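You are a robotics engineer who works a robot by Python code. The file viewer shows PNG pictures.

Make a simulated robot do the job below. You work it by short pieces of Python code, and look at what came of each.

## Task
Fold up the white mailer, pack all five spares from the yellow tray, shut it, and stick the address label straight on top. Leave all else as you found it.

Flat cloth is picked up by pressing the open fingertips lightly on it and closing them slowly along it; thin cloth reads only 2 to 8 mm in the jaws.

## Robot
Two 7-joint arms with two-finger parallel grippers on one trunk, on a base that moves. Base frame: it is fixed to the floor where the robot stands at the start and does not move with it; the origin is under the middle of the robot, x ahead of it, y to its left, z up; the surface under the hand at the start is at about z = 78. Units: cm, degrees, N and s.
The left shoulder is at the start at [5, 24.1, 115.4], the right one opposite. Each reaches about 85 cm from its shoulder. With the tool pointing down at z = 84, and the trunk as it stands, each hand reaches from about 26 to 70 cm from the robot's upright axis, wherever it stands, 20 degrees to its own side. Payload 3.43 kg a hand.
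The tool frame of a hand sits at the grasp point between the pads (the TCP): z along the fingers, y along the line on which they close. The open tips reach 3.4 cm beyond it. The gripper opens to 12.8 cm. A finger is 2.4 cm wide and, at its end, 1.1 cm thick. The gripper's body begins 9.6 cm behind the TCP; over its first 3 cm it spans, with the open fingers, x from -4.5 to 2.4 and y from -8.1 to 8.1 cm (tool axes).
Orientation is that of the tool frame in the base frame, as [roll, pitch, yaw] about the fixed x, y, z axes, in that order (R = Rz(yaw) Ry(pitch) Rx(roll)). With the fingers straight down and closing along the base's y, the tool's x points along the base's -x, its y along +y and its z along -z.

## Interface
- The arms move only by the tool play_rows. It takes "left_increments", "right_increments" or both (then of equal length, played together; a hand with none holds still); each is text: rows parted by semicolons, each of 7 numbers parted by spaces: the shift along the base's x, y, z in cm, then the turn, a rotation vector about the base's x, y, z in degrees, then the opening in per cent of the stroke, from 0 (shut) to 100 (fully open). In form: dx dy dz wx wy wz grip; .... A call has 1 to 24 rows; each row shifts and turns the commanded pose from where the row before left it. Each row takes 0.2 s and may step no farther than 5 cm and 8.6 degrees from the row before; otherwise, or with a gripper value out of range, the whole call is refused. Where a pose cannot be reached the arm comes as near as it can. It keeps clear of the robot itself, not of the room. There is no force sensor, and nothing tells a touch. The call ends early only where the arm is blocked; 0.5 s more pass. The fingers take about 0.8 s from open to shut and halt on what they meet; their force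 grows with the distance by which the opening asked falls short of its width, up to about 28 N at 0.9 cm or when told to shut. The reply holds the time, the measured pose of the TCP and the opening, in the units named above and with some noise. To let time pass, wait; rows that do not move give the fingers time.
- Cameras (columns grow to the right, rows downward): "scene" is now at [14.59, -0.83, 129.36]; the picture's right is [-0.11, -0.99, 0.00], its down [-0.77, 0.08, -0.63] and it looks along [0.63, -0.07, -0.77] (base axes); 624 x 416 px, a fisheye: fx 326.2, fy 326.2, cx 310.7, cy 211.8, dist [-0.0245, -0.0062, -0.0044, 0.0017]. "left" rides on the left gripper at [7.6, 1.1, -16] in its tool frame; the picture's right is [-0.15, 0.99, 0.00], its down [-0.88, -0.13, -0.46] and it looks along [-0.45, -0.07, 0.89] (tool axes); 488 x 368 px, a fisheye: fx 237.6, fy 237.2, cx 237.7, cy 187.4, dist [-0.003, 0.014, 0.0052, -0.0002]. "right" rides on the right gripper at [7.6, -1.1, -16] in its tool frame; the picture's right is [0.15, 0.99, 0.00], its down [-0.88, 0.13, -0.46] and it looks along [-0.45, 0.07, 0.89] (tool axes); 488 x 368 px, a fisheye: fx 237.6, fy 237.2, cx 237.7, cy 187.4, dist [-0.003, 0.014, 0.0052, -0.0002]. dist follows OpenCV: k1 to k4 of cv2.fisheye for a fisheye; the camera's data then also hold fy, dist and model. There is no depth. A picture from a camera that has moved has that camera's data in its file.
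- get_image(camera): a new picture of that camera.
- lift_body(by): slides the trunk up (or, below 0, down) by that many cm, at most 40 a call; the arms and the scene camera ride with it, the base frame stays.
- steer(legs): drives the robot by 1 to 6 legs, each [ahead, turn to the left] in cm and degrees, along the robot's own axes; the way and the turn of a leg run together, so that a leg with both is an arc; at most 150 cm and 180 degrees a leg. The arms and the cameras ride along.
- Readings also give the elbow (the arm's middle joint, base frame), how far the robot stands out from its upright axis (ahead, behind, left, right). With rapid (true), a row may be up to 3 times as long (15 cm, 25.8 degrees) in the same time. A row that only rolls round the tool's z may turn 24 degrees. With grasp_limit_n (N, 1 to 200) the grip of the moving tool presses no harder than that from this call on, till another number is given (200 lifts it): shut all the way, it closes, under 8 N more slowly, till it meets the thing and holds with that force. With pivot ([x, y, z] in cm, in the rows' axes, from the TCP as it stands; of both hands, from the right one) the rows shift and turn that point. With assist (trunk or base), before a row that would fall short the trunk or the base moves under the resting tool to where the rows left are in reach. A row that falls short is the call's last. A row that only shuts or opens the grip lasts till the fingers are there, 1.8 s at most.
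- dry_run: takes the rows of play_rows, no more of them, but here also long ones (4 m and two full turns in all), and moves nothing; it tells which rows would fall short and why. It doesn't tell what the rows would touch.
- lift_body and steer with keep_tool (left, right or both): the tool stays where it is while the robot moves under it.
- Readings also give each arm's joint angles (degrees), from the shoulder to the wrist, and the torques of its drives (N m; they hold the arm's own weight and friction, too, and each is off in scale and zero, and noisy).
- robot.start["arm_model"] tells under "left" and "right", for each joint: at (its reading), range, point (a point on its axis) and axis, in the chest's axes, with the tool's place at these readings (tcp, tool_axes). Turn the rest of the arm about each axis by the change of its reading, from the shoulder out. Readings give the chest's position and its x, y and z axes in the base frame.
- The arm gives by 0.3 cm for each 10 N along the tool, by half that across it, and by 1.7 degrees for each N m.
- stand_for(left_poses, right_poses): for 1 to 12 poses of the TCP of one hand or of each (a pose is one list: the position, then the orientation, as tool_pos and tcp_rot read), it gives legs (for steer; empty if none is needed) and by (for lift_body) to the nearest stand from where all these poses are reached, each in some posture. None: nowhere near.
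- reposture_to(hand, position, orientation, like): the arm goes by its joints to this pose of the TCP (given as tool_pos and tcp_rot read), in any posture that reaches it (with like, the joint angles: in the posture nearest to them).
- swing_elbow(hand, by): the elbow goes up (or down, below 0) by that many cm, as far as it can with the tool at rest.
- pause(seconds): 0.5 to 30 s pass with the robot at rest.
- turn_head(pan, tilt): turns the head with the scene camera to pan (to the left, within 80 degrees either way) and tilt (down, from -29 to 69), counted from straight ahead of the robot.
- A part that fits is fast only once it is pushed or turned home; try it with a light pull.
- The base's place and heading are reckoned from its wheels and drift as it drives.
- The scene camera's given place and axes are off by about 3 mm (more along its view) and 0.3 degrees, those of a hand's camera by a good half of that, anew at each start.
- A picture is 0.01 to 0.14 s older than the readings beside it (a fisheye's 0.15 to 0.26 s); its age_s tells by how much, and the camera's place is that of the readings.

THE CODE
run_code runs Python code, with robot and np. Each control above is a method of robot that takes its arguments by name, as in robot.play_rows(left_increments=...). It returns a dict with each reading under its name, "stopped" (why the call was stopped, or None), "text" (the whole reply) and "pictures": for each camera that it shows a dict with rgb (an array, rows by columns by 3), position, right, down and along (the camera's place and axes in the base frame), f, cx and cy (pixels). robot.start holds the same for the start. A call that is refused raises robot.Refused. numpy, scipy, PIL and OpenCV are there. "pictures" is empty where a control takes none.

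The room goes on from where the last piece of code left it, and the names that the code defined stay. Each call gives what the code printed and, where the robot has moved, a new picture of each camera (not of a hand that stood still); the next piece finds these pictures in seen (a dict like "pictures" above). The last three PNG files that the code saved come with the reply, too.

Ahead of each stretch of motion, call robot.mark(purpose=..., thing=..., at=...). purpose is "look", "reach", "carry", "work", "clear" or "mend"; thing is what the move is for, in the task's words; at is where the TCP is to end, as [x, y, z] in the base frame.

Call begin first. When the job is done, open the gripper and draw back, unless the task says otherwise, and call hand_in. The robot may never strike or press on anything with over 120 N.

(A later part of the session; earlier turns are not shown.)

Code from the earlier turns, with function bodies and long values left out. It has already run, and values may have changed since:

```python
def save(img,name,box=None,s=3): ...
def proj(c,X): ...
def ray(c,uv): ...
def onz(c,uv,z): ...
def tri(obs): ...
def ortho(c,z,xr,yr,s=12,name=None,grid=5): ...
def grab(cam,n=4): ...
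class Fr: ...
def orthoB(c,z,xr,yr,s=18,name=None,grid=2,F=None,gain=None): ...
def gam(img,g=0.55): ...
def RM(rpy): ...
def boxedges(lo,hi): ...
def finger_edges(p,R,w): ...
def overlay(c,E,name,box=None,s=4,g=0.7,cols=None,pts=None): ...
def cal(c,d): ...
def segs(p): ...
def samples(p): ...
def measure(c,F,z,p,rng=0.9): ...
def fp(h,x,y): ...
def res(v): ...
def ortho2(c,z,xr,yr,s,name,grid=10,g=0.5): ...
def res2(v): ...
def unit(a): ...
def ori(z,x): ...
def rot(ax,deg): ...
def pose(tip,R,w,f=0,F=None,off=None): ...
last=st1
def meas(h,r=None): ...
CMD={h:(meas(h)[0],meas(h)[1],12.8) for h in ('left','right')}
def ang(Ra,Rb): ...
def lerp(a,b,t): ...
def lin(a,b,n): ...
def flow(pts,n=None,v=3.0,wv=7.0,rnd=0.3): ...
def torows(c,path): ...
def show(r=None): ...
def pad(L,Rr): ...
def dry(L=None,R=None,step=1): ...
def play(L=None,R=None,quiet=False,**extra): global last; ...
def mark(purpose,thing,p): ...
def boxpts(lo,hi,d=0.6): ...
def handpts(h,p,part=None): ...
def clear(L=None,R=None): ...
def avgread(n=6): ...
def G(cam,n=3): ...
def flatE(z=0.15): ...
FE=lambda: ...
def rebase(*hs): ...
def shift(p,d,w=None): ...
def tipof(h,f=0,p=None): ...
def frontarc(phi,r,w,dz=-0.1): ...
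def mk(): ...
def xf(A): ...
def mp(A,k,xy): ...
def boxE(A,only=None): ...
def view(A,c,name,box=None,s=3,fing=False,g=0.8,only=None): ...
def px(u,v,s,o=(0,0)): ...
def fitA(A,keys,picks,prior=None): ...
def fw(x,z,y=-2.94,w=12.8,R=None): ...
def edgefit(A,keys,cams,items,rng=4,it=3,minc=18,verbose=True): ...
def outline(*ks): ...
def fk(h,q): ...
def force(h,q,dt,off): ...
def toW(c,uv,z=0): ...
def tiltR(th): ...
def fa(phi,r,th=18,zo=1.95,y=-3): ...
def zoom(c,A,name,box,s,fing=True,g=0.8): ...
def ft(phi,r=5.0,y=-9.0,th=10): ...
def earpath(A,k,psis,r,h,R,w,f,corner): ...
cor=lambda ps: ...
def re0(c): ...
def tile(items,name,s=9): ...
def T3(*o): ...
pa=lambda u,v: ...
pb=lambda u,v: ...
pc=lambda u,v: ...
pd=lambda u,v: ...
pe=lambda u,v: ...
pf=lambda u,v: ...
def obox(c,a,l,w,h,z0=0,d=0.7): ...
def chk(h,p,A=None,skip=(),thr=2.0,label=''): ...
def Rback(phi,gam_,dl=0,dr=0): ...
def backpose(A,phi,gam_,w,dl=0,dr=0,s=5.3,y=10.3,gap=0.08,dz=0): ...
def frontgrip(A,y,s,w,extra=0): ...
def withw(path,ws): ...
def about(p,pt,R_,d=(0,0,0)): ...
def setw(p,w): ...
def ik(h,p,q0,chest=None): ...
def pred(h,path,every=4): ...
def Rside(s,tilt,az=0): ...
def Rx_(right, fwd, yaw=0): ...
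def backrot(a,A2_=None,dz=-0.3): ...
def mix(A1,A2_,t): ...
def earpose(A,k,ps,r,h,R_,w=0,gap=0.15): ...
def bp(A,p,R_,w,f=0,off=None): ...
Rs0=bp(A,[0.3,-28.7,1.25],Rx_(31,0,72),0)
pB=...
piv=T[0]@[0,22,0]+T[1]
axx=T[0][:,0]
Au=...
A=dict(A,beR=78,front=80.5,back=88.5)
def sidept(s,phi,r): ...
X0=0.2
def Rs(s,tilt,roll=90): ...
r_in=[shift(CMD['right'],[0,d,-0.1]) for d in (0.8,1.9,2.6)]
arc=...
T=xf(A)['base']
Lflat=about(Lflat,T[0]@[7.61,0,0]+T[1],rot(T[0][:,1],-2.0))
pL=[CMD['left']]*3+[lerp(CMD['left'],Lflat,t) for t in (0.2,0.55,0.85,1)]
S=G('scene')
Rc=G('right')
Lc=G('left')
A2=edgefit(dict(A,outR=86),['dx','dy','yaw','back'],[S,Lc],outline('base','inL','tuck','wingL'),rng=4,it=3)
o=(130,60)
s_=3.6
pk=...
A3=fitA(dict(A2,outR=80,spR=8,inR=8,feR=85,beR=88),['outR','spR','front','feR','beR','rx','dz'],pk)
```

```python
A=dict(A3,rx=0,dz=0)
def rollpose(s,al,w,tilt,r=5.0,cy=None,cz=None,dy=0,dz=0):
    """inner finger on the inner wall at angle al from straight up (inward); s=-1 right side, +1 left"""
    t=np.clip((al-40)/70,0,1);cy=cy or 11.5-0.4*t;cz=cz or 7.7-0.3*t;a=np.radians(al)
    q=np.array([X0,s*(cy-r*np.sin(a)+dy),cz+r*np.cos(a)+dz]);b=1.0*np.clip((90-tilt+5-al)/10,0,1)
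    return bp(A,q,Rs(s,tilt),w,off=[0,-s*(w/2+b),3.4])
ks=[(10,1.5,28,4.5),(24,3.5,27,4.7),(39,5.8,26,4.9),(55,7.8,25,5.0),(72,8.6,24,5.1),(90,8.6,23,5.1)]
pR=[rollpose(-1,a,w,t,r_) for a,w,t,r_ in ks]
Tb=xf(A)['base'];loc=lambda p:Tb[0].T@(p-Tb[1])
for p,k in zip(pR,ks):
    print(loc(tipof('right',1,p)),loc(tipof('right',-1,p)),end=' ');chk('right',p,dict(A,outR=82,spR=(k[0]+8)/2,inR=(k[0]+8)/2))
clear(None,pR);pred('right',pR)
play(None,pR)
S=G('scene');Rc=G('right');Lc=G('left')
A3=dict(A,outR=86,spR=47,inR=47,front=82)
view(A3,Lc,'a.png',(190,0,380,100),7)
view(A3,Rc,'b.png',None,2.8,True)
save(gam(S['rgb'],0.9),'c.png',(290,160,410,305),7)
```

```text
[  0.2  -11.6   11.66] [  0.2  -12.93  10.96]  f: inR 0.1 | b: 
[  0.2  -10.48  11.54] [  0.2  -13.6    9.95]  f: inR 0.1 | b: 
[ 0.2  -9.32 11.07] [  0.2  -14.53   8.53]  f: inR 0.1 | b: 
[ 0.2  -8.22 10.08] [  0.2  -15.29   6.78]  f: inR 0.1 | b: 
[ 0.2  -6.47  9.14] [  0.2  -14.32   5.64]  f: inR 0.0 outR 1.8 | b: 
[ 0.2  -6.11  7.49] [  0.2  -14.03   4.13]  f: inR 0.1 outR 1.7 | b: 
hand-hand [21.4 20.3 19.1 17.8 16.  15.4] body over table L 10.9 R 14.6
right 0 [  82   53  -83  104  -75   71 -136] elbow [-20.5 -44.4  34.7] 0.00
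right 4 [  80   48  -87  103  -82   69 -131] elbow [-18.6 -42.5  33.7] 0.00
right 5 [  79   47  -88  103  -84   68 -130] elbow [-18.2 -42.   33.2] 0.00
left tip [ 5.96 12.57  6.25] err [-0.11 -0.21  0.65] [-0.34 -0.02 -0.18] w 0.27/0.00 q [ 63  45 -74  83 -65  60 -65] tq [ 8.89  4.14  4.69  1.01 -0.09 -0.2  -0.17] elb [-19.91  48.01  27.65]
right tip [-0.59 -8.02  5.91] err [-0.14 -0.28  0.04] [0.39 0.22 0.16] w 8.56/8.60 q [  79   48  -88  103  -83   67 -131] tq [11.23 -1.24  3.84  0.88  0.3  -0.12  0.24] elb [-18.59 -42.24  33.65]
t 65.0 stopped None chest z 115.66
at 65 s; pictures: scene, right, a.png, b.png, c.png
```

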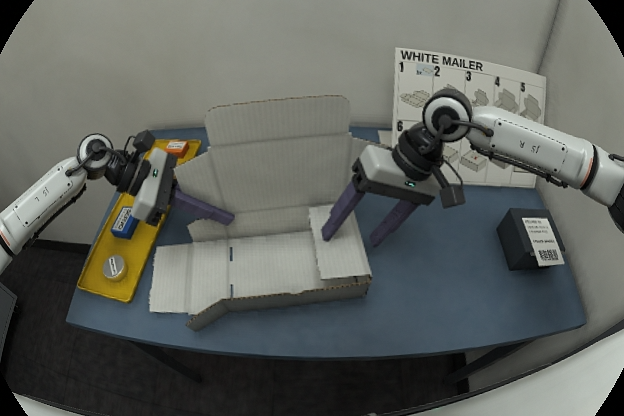

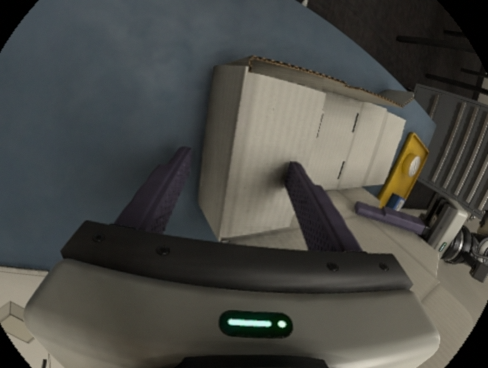

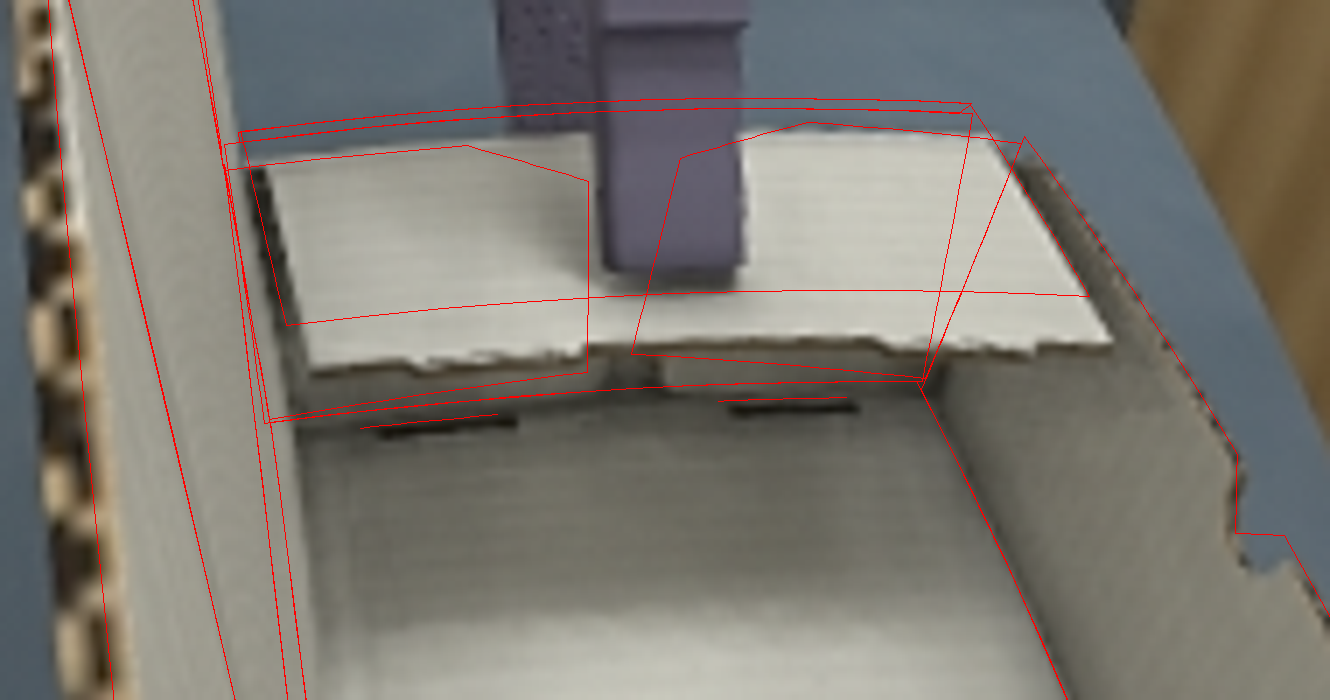

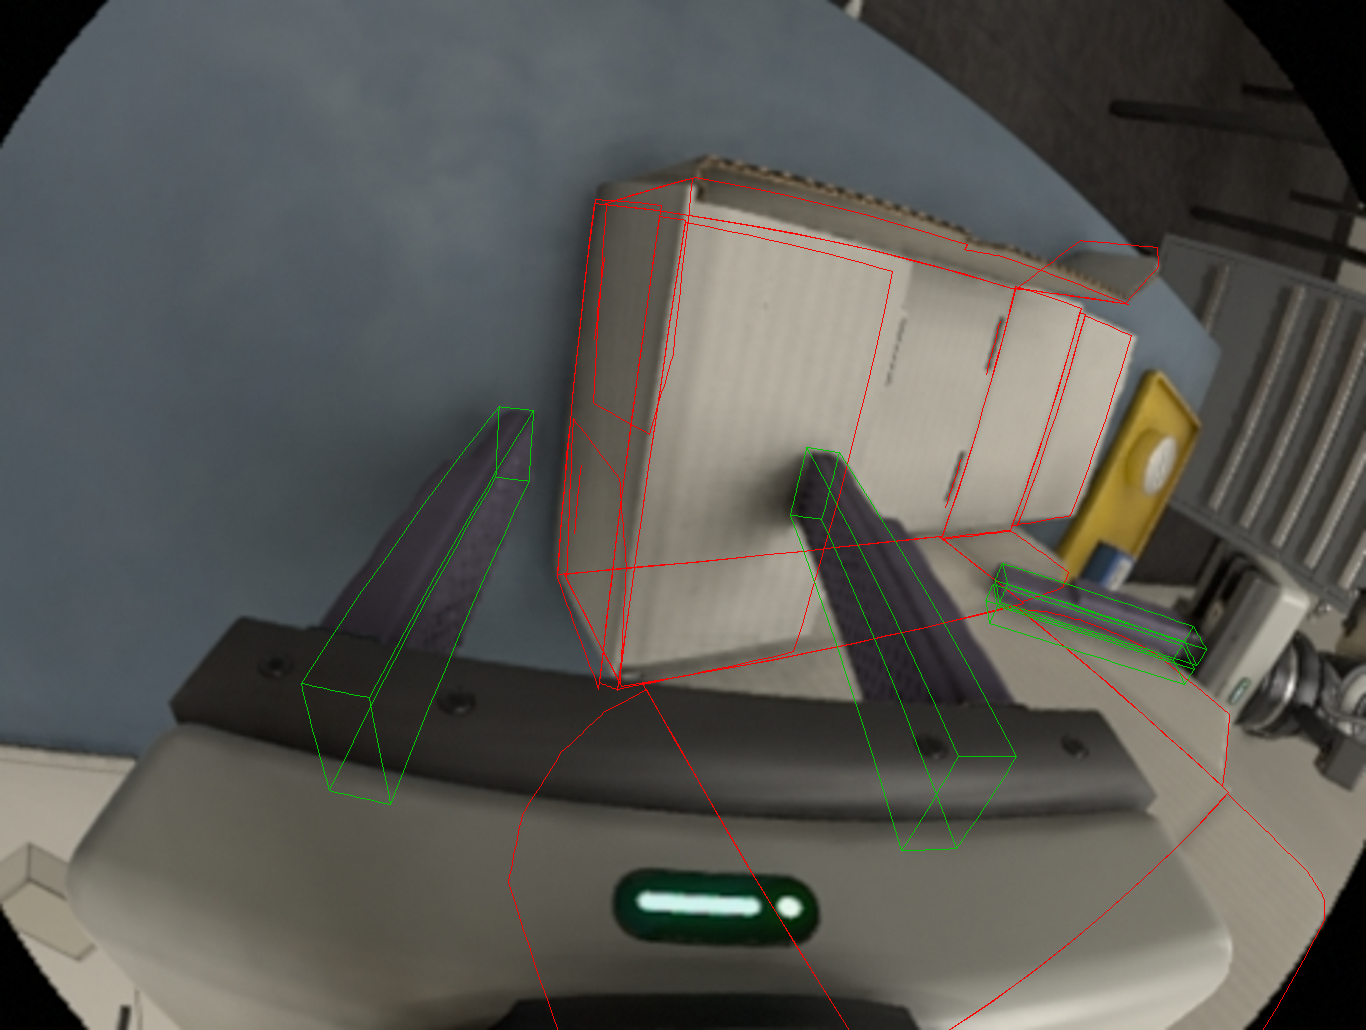

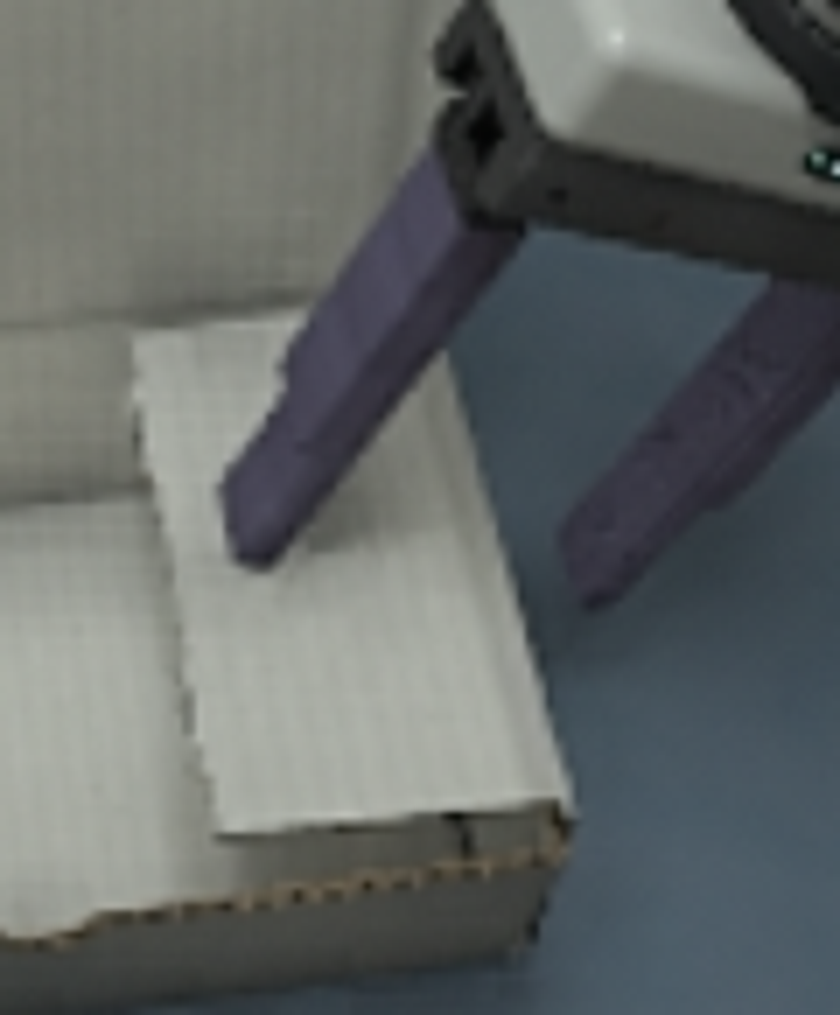

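```python
def squeeze(s,al,tilt,r=5.1,yo=12.05,cy=11.0,cz=7.25,dz=0):
    a=np.radians(al);yi=cy-r*np.sin(a);w=(yo-yi)/np.cos(np.radians(tilt))
    return bp(A,[X0,s*yi,cz+r*np.cos(a)+dz],Rs(s,tilt),w,off=[0,-s*w/2,3.4])
pR=[squeeze(-1,98,20,yo=12.9)]+[squeeze(-1,a,t) for a,t in ((109,17),(123,13),(138,9),(152,5),(163,2))]
for p in pR: print(loc(tipof('right',1,p)),loc(tipof('right',-1,p)),round(p[2],2),end=' ');chk('right',p,dict(A,outR=90,spR=90,inR=60),skip=('inR','outR','spR'))
clear(None,pR)
play(None,pR);print(last['text'][:200])
S=G('scene');Rc=G('right');Lc=G('left')
A3=dict(A,outR=90,spR=90,inR=72,front=86,feR=90,beR=90)
view(A3,Lc,'a.png',(190,0,380,100),7)
view(A3,Rc,'b.png',None,2.8,True)
save(gam(S['rgb'],0.9),'c.png',(290,160,410,305),7)
```

```text
[ 0.2  -5.95  6.54] [  0.2  -12.9    4.01] 7.4  f: beR 1.1 feR 1.6 | b: 
[ 0.2  -6.18  5.59] [  0.2  -12.05   3.79] 6.14  f: beR 0.3 feR 0.7 | b: 
[ 0.2  -6.72  4.47] [  0.2  -12.05   3.24] 5.47  f: beR 0.3 feR 0.7 | b: 
[ 0.2  -7.59  3.46] [  0.2  -12.05   2.75] 4.52  f: beR 0.3 feR 0.7 | b: 
[ 0.2  -8.61  2.75] [  0.2  -12.05   2.45] 3.46  f: beR 0.3 feR 0.7 | b: 
[ 0.2  -9.51  2.37] [  0.2  -12.05   2.28] 2.54  f: beR 0.3 feR 0.7 | b: 
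hand-hand [15.2 15.4 16.  16.6 17.1 16.5] body over table L 10.9 R 14.3
left tip [ 5.96 12.56  6.14] err [-0.11 -0.22  0.54] [-0.33 -0.09 -0.11] w 0.27/0.00 q [ 65  46 -75  83 -64  59 -65] tq [10.14  2.29  3.85  1.01 -0.43 -0.08  0.04] elb [-19.69  48.25  27.62]
right tip [-0.53 -8.34  2.57] err [-0.12  0.11  0.19] [0.29 0.11 0.06] w 2.58/2.54 q [  85   33  -98  100  -95   78 -115] tq [11.48  0.93  2.73 -1.27 -0.29  1.33  0.14] elb [-13.44 -35.99  34.49]
t 66.7 stopped None chest z 115.46
t: 66.7
left_tool_pos: [53.39, 30.0, 86.54]
left_tcp_rot: [177.1, -47.3, -65.2]
left_width: 0.27
left_joint angles: [64.8, 45.7, -75.4, 83.1, -63.7, 59.3, -64.7]
left_joint torques: [10.14, 2.29, 3.85
at 67 s; pictures: scene, right, a.png, b.png, c.png
```

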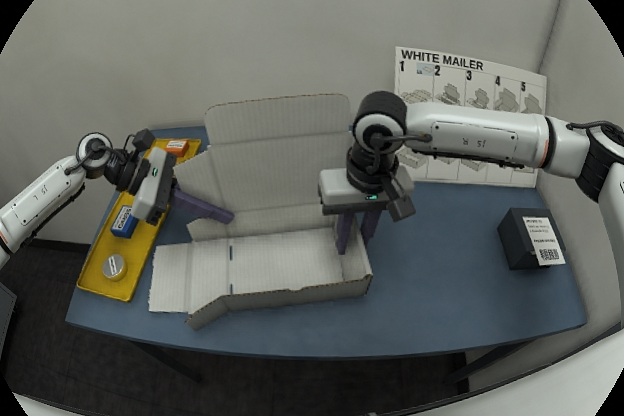

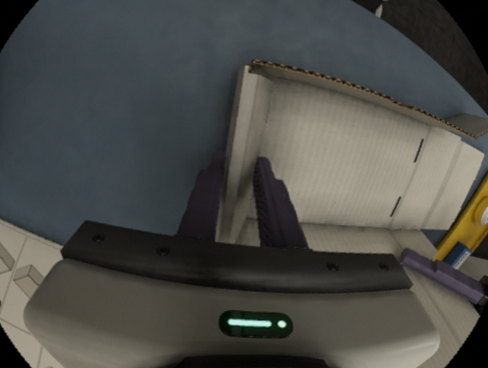

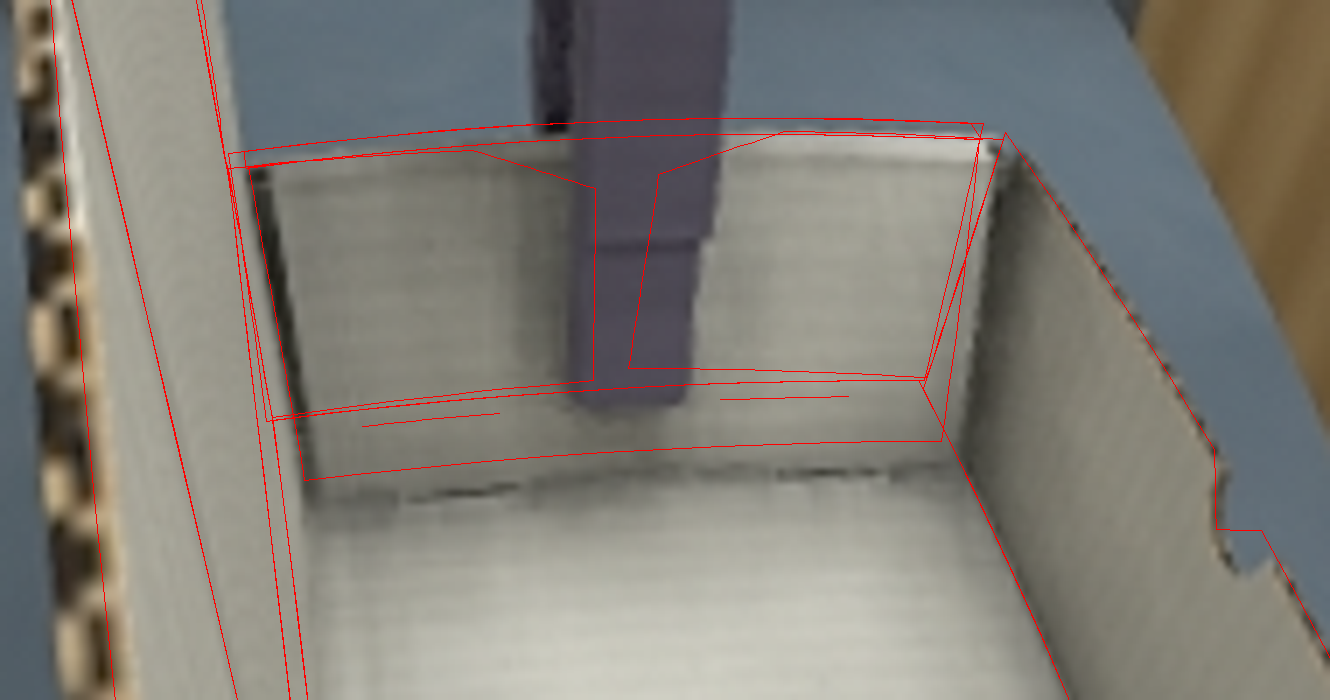

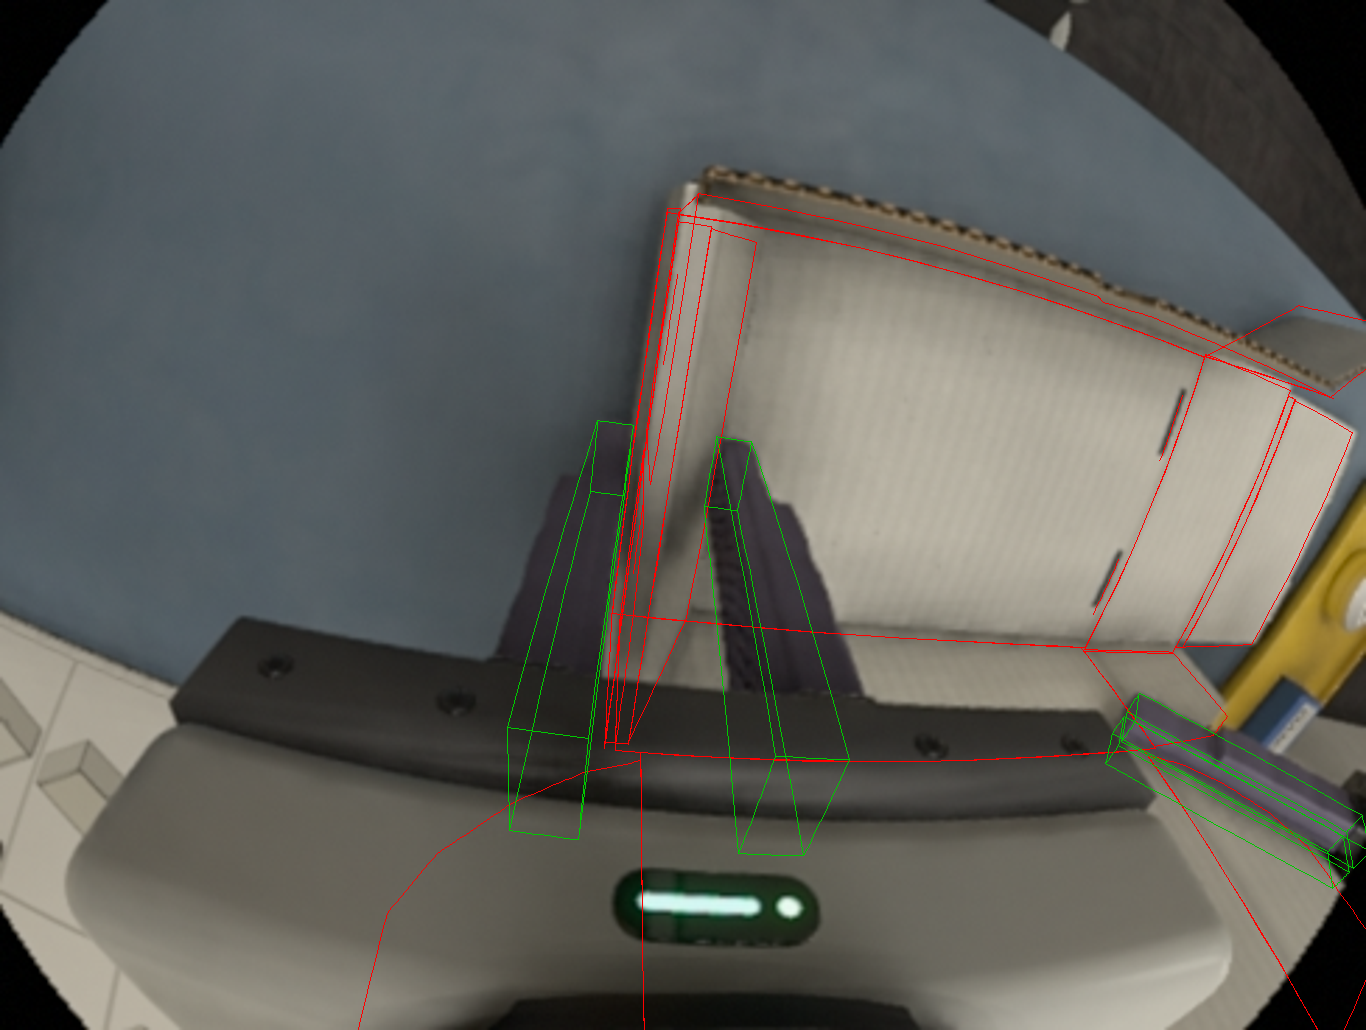

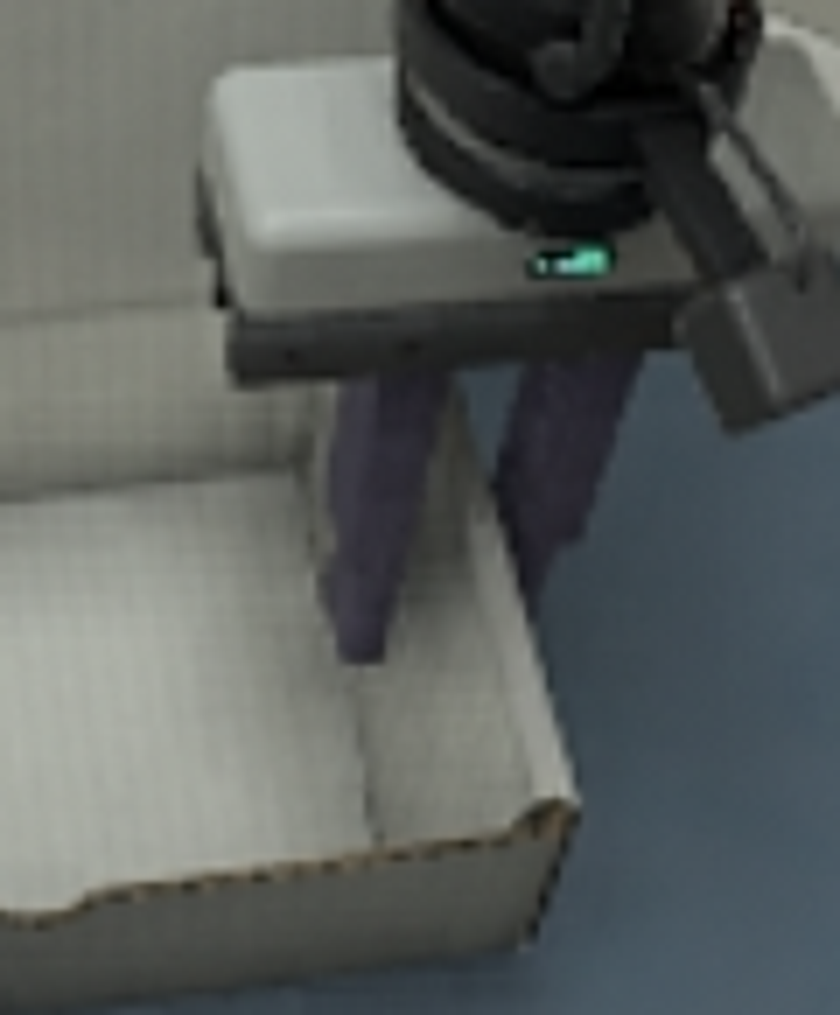

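```python
pR=[bp(A,[X0,-11.15,2.3],Rs(-1,1),1.6),bp(A,[X0,-11.45,2.3],Rs(-1,0),0.7),bp(A,[X0,-11.5,2.25],Rs(-1,0),0),bp(A,[X0,-11.5,2.2],Rs(-1,0),0)]
play(None,pR);print([l for l in last['text'].split('\n') if not l.startswith(('left_','right_'))])
S=G('scene');Rc=G('right');Lc=G('left',5)
A3=dict(A,outR=90,spR=90,inR=90,front=86,feR=90,beR=90)
save(gam(Lc['rgb'],0.9),'a.png',(200,0,370,90),8)
view(A3,Rc,'b.png',None,2.8,True)
save(gam(S['rgb'],0.9),'c.png',(310,190,400,305),9)
```

```text
left tip [ 5.81 12.41  6.09] err [-0.26 -0.37  0.49] [-0.45  0.1  -0.03] w 0.27/0.00 q [ 65  46 -76  83 -64  59 -64] tq [10.29  6.73  3.76  0.11 -0.8   0.03 -0.26] elb [-19.52  48.23  28.16]
right tip [-0.56 -8.84  2.63] err [-0.19  0.25  0.38] [1.59 0.18 0.36] w 2.24/0.00 q [  85   33  -98  100  -95   79 -116] tq [10.04  3.88  0.94 -0.77 -0.34  3.09  0.07] elb [-13.67 -36.16  34.65]
t 68.1 stopped None chest z 115.46
['t: 68.1', "right joints allow a turn about the tool's z of: [290.0, -50.0]", 'trunk travel left (down, up): [-32.5, 7.6]', 'robot x, y, heading: [8.7, 1.31, 19.8]', 'stands out: [58.0, 28.0, 51.7, 45.7]', 'chest position: [8.87, 1.61, 115.46]', 'chest axes: [[0.9399, 0.3415, 0.001], [-0.3415, 0.9399, -0.0002], [-0.001, -0.0002, 1.0]]', 'head pan, tilt: [-6.3, 50.7]']
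at 68 s; pictures: scene, right, a.png, b.png, c.png
```

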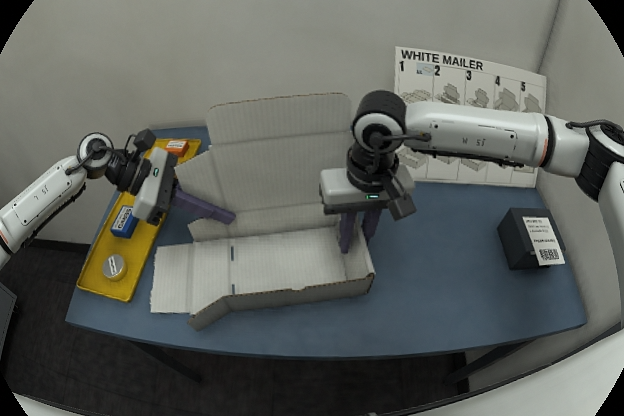

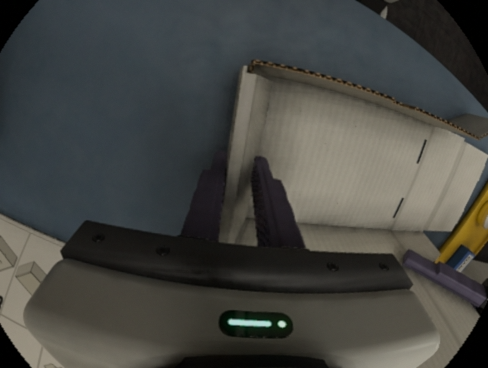

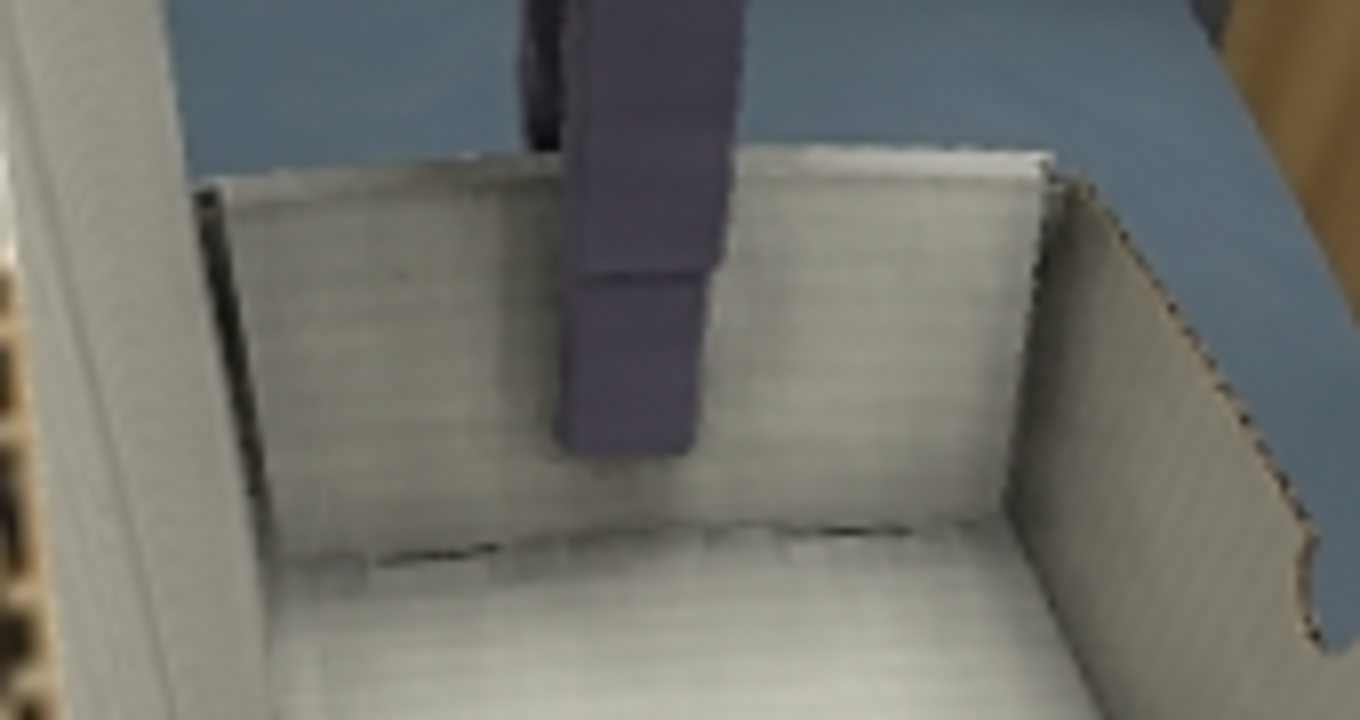

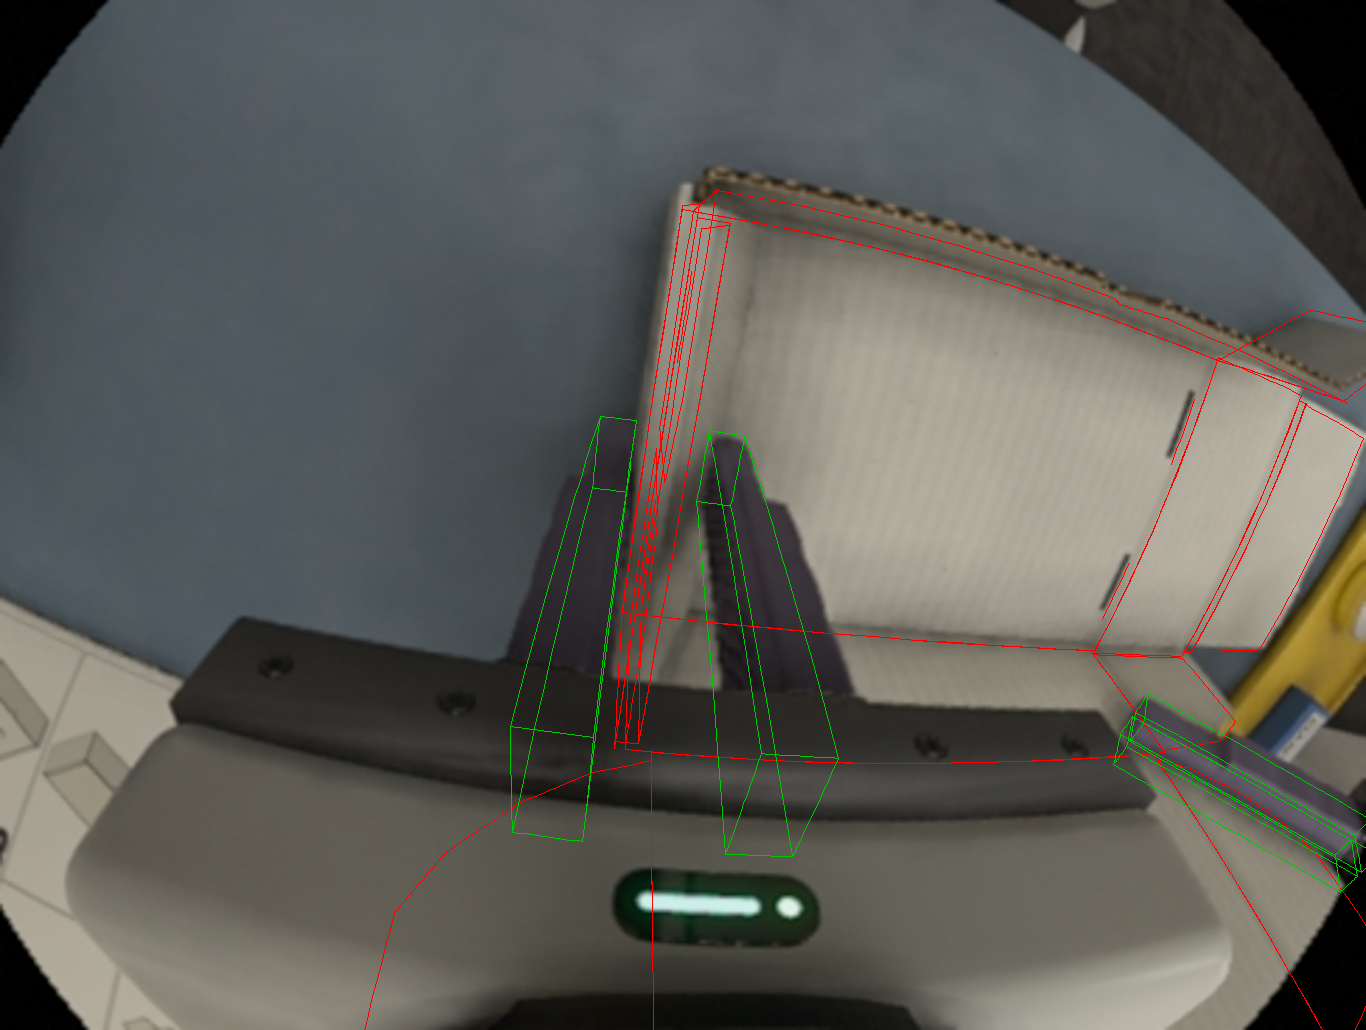

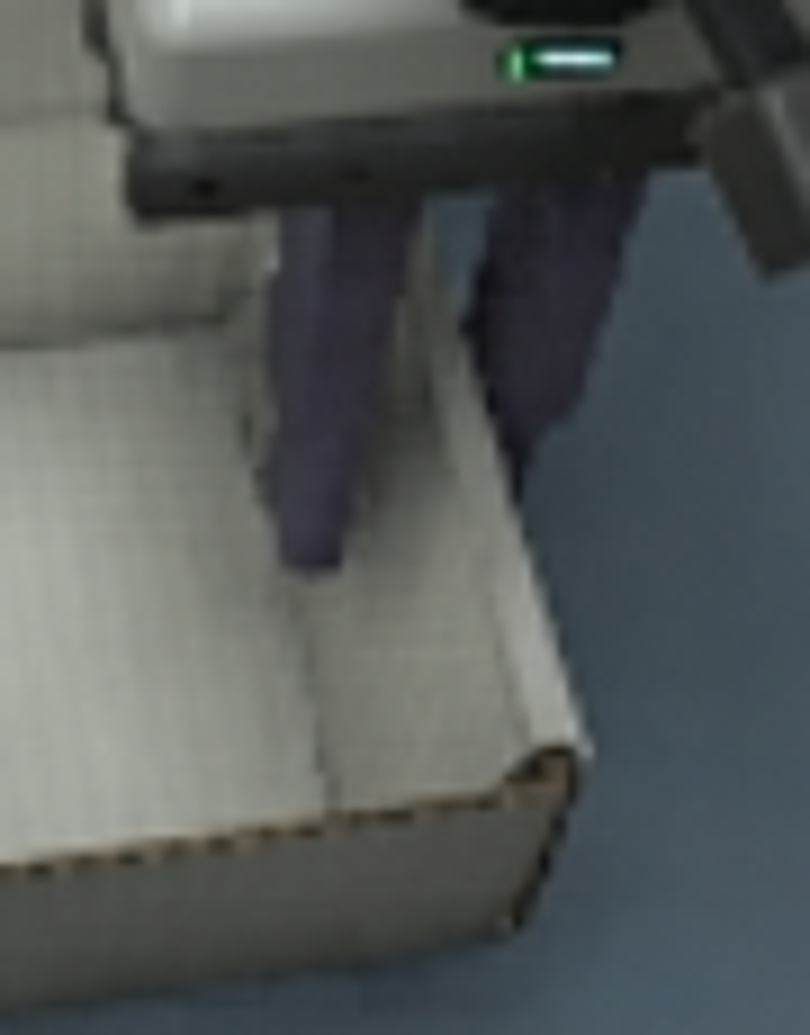

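```python
R0_=Rs(-1,0)
def wallpose(s,yc,z,w,tilt=0): return bp(A,[X0,s*yc,z],Rs(s,tilt),w)
mark('mend','white mailer: right inner wall tabs',wallpose(-1,11.5,0.9,0))
pR=[wallpose(-1,*k) for k in ((10.8,2.3,3.0),(10.55,1.7,3.5),(10.4,1.0,3.6),(10.4,0.7,3.5),(10.8,0.75,2.5),(11.2,0.85,1.5),(11.45,0.9,0.4),(11.5,0.9,0),(11.5,0.9,0))]
play(None,pR);print([l for l in last['text'].split('\n') if not l.startswith(('left_','right_','chest','head','stands','trunk','robot'))])
S=G('scene');Rc=G('right');Lc=G('left',5)
save(gam(Lc['rgb'],0.9),'a.png',(200,0,370,90),8)
view(A3,Rc,'b.png',None,2.8,True)
save(gam(S['rgb'],0.9),'c.png',(310,190,400,305),9)
```

```text
left tip [ 5.95 12.53  6.15] err [-0.13 -0.24  0.55] [-0.44 -0.03  0.22] w 0.27/0.00 q [ 65  46 -76  83 -64  59 -64] tq [ 9.28  3.85  4.26  0.28 -0.27 -0.1  -0.33] elb [-19.29  48.46  28.1 ]
right tip [-0.46 -9.24  1.09] err [-0.1  -0.06  0.14] [ 0.1  -0.09  0.16] w 0.90/0.00 q [  84   33  -99   99  -97   78 -115] tq [11.82 -1.07  2.91 -0.21 -0.01  0.26  0.2 ] elb [-13.79 -35.57  34.11]
t 70.2 stopped None chest z 115.46
['t: 70.2', "right joints allow a turn about the tool's z of: [290.0, -50.0]"]
at 70 s; pictures: scene, right, a.png, b.png, c.png
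```

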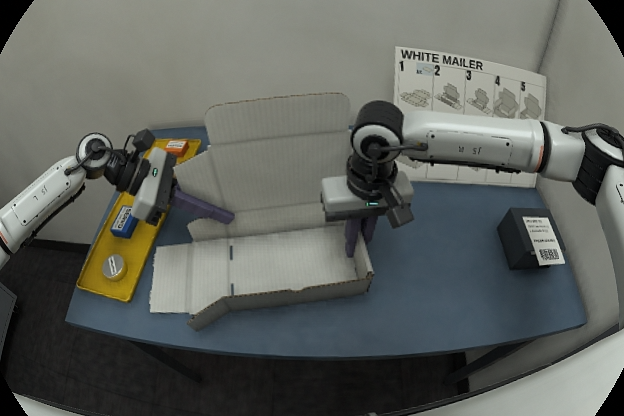

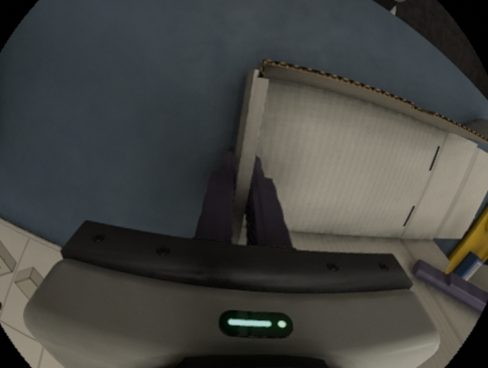

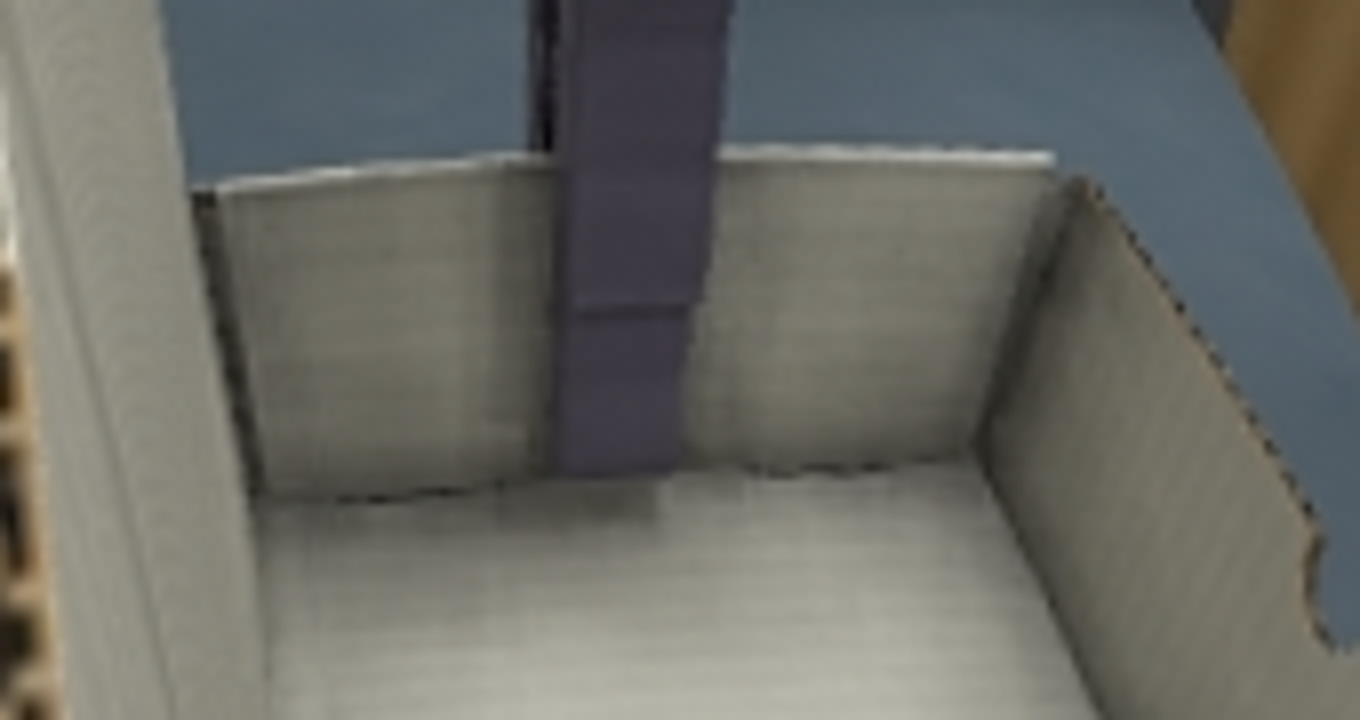

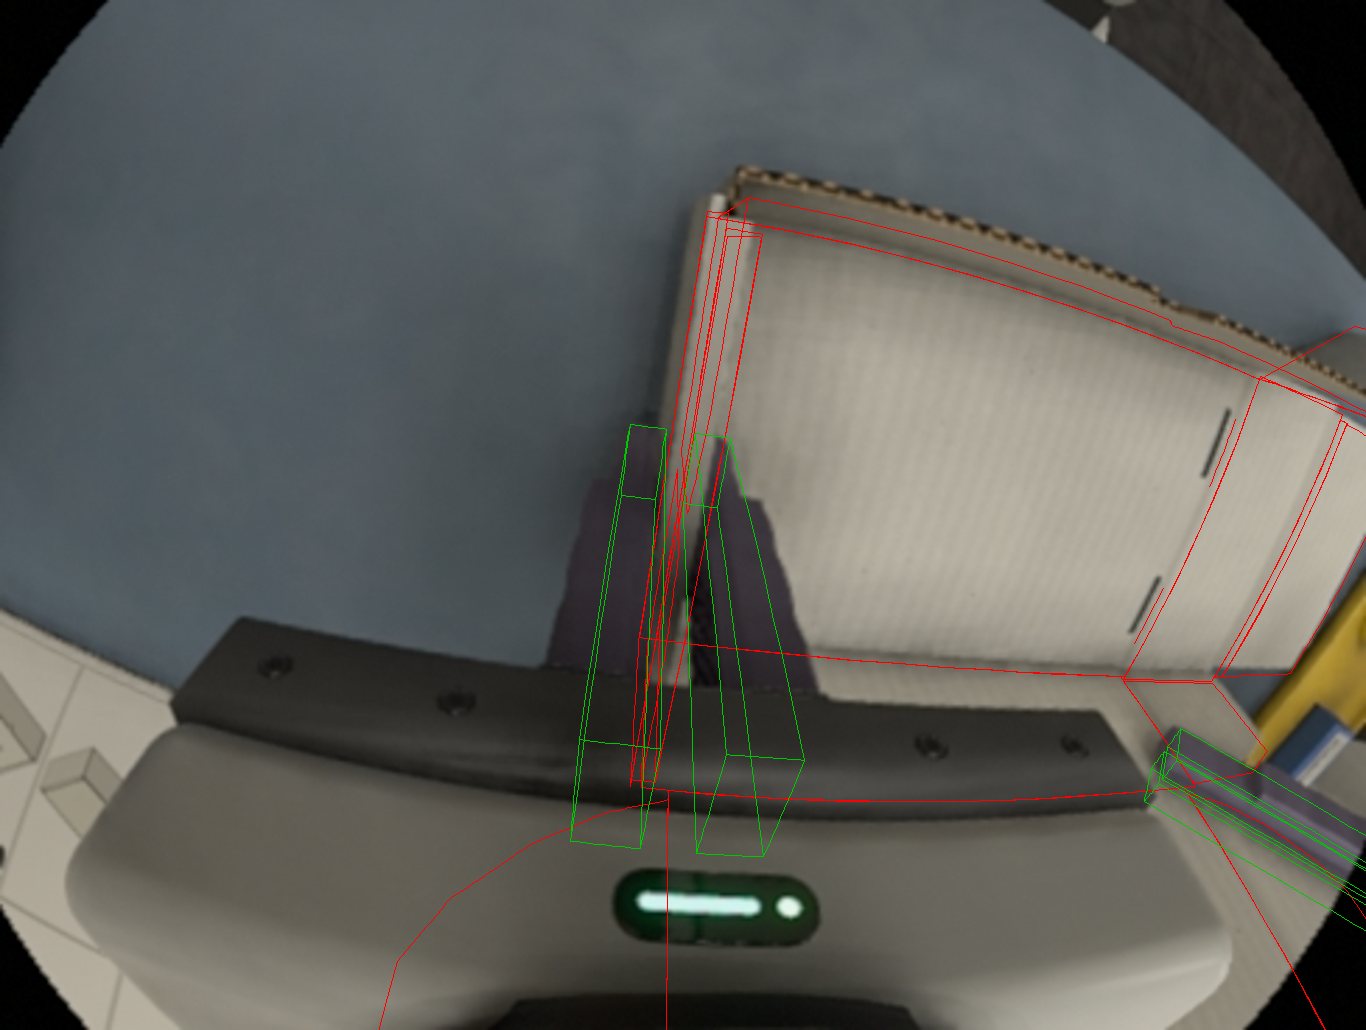

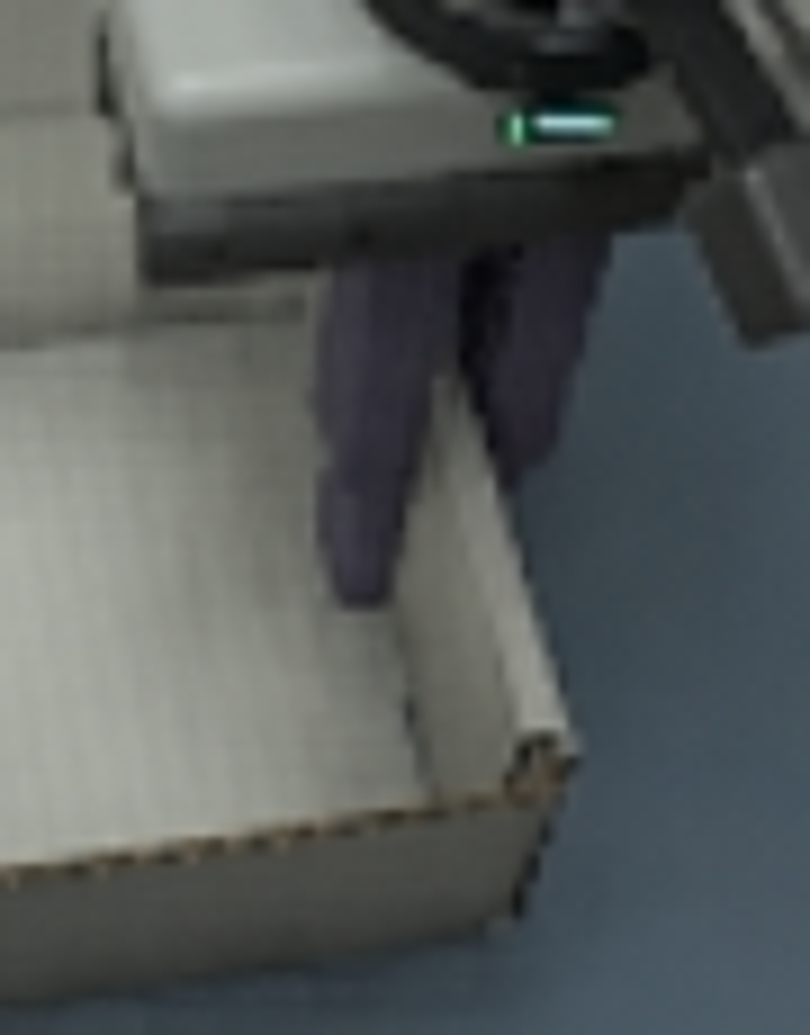

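```python
print(last['text'][-700:])
Lb=Lc
base_=CMD['right']
mark('work','white mailer: right inner wall tabs',shift(base_,[0,0,-0.5]))
pR=[base_]+[shift(base_,[0,0,-d]) for d in (0.4,0.8,1.2,1.4,1.4)]
play(None,pR,grasp_limit_n=12);print([l for l in last['text'].split('\n') if not l.startswith(('left_','right_','chest','head','stands','trunk','robot'))])
S=G('scene');Rc=G('right');Lc=G('left',5)
save(gam(np.vstack([Lb['rgb'][5:75],Lc['rgb'][5:75]]),0.9),'a.png',(210,0,360,140),8)
save(gam(S['rgb'],0.9),'c.png',(310,190,400,305),9)
```

```text
4.4]
left_joint torques: [9.28, 3.85, 4.26, 0.28, -0.27, -0.1, -0.33]
left_elbow: [18.35, 52.87, 106.2]
right_tool_pos: [55.63, 4.97, 82.59]
right_tcp_rot: [179.9, 0.1, -157.3]
right_width: 0.9
right_joint angles: [84.1, 32.6, -99.2, 99.0, -97.0, 78.5, -115.3]
right_joint torques: [11.82, -1.07, 2.91, -0.21, -0.01, 0.26, 0.2]
right_elbow: [52.02, -24.31, 112.21]
right joints allow a turn about the tool's z of: [290.0, -50.0]
trunk travel left (down, up): [-32.5, 7.6]
robot x, y, heading: [8.7, 1.31, 19.8]
stands out: [58.0, 28.0, 51.8, 45.5]
chest position: [8.88, 1.59, 115.46]
chest axes: [[0.9399, 0.3415, 0.001], [-0.3415, 0.9399, 0.0], [-0.0009, -0.0003, 1.0]]
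head pan, tilt: [-6.3, 50.7]
left tip [ 5.94 12.53  6.15] err [-0.15 -0.25  0.55] [-0.43 -0.1   0.29] w 0.27/0.00 q [ 65  46 -76  83 -64  59 -64] tq [10.31  3.75  3.65  1.13 -0.44  0.22 -0.12] elb [-19.29  48.46  28.1 ]
right tip [-0.42 -9.22  0.34] err [-0.06 -0.04  0.79] [ 0.1  -0.09  0.16] w 0.94/0.00 q [  83   32 -100   98  -98   78 -116] tq [ 5.98 -2.03  0.74 -0.59  0.06 -0.74  0.08] elb [-13.5  -35.66  33.54]
t 71.6 stopped None chest z 115.45
['t: 71.6', "right joints allow a turn about the tool's z of: [290.0, -50.0]"]
at 72 s; pictures: scene, right, a.png, c.png
```

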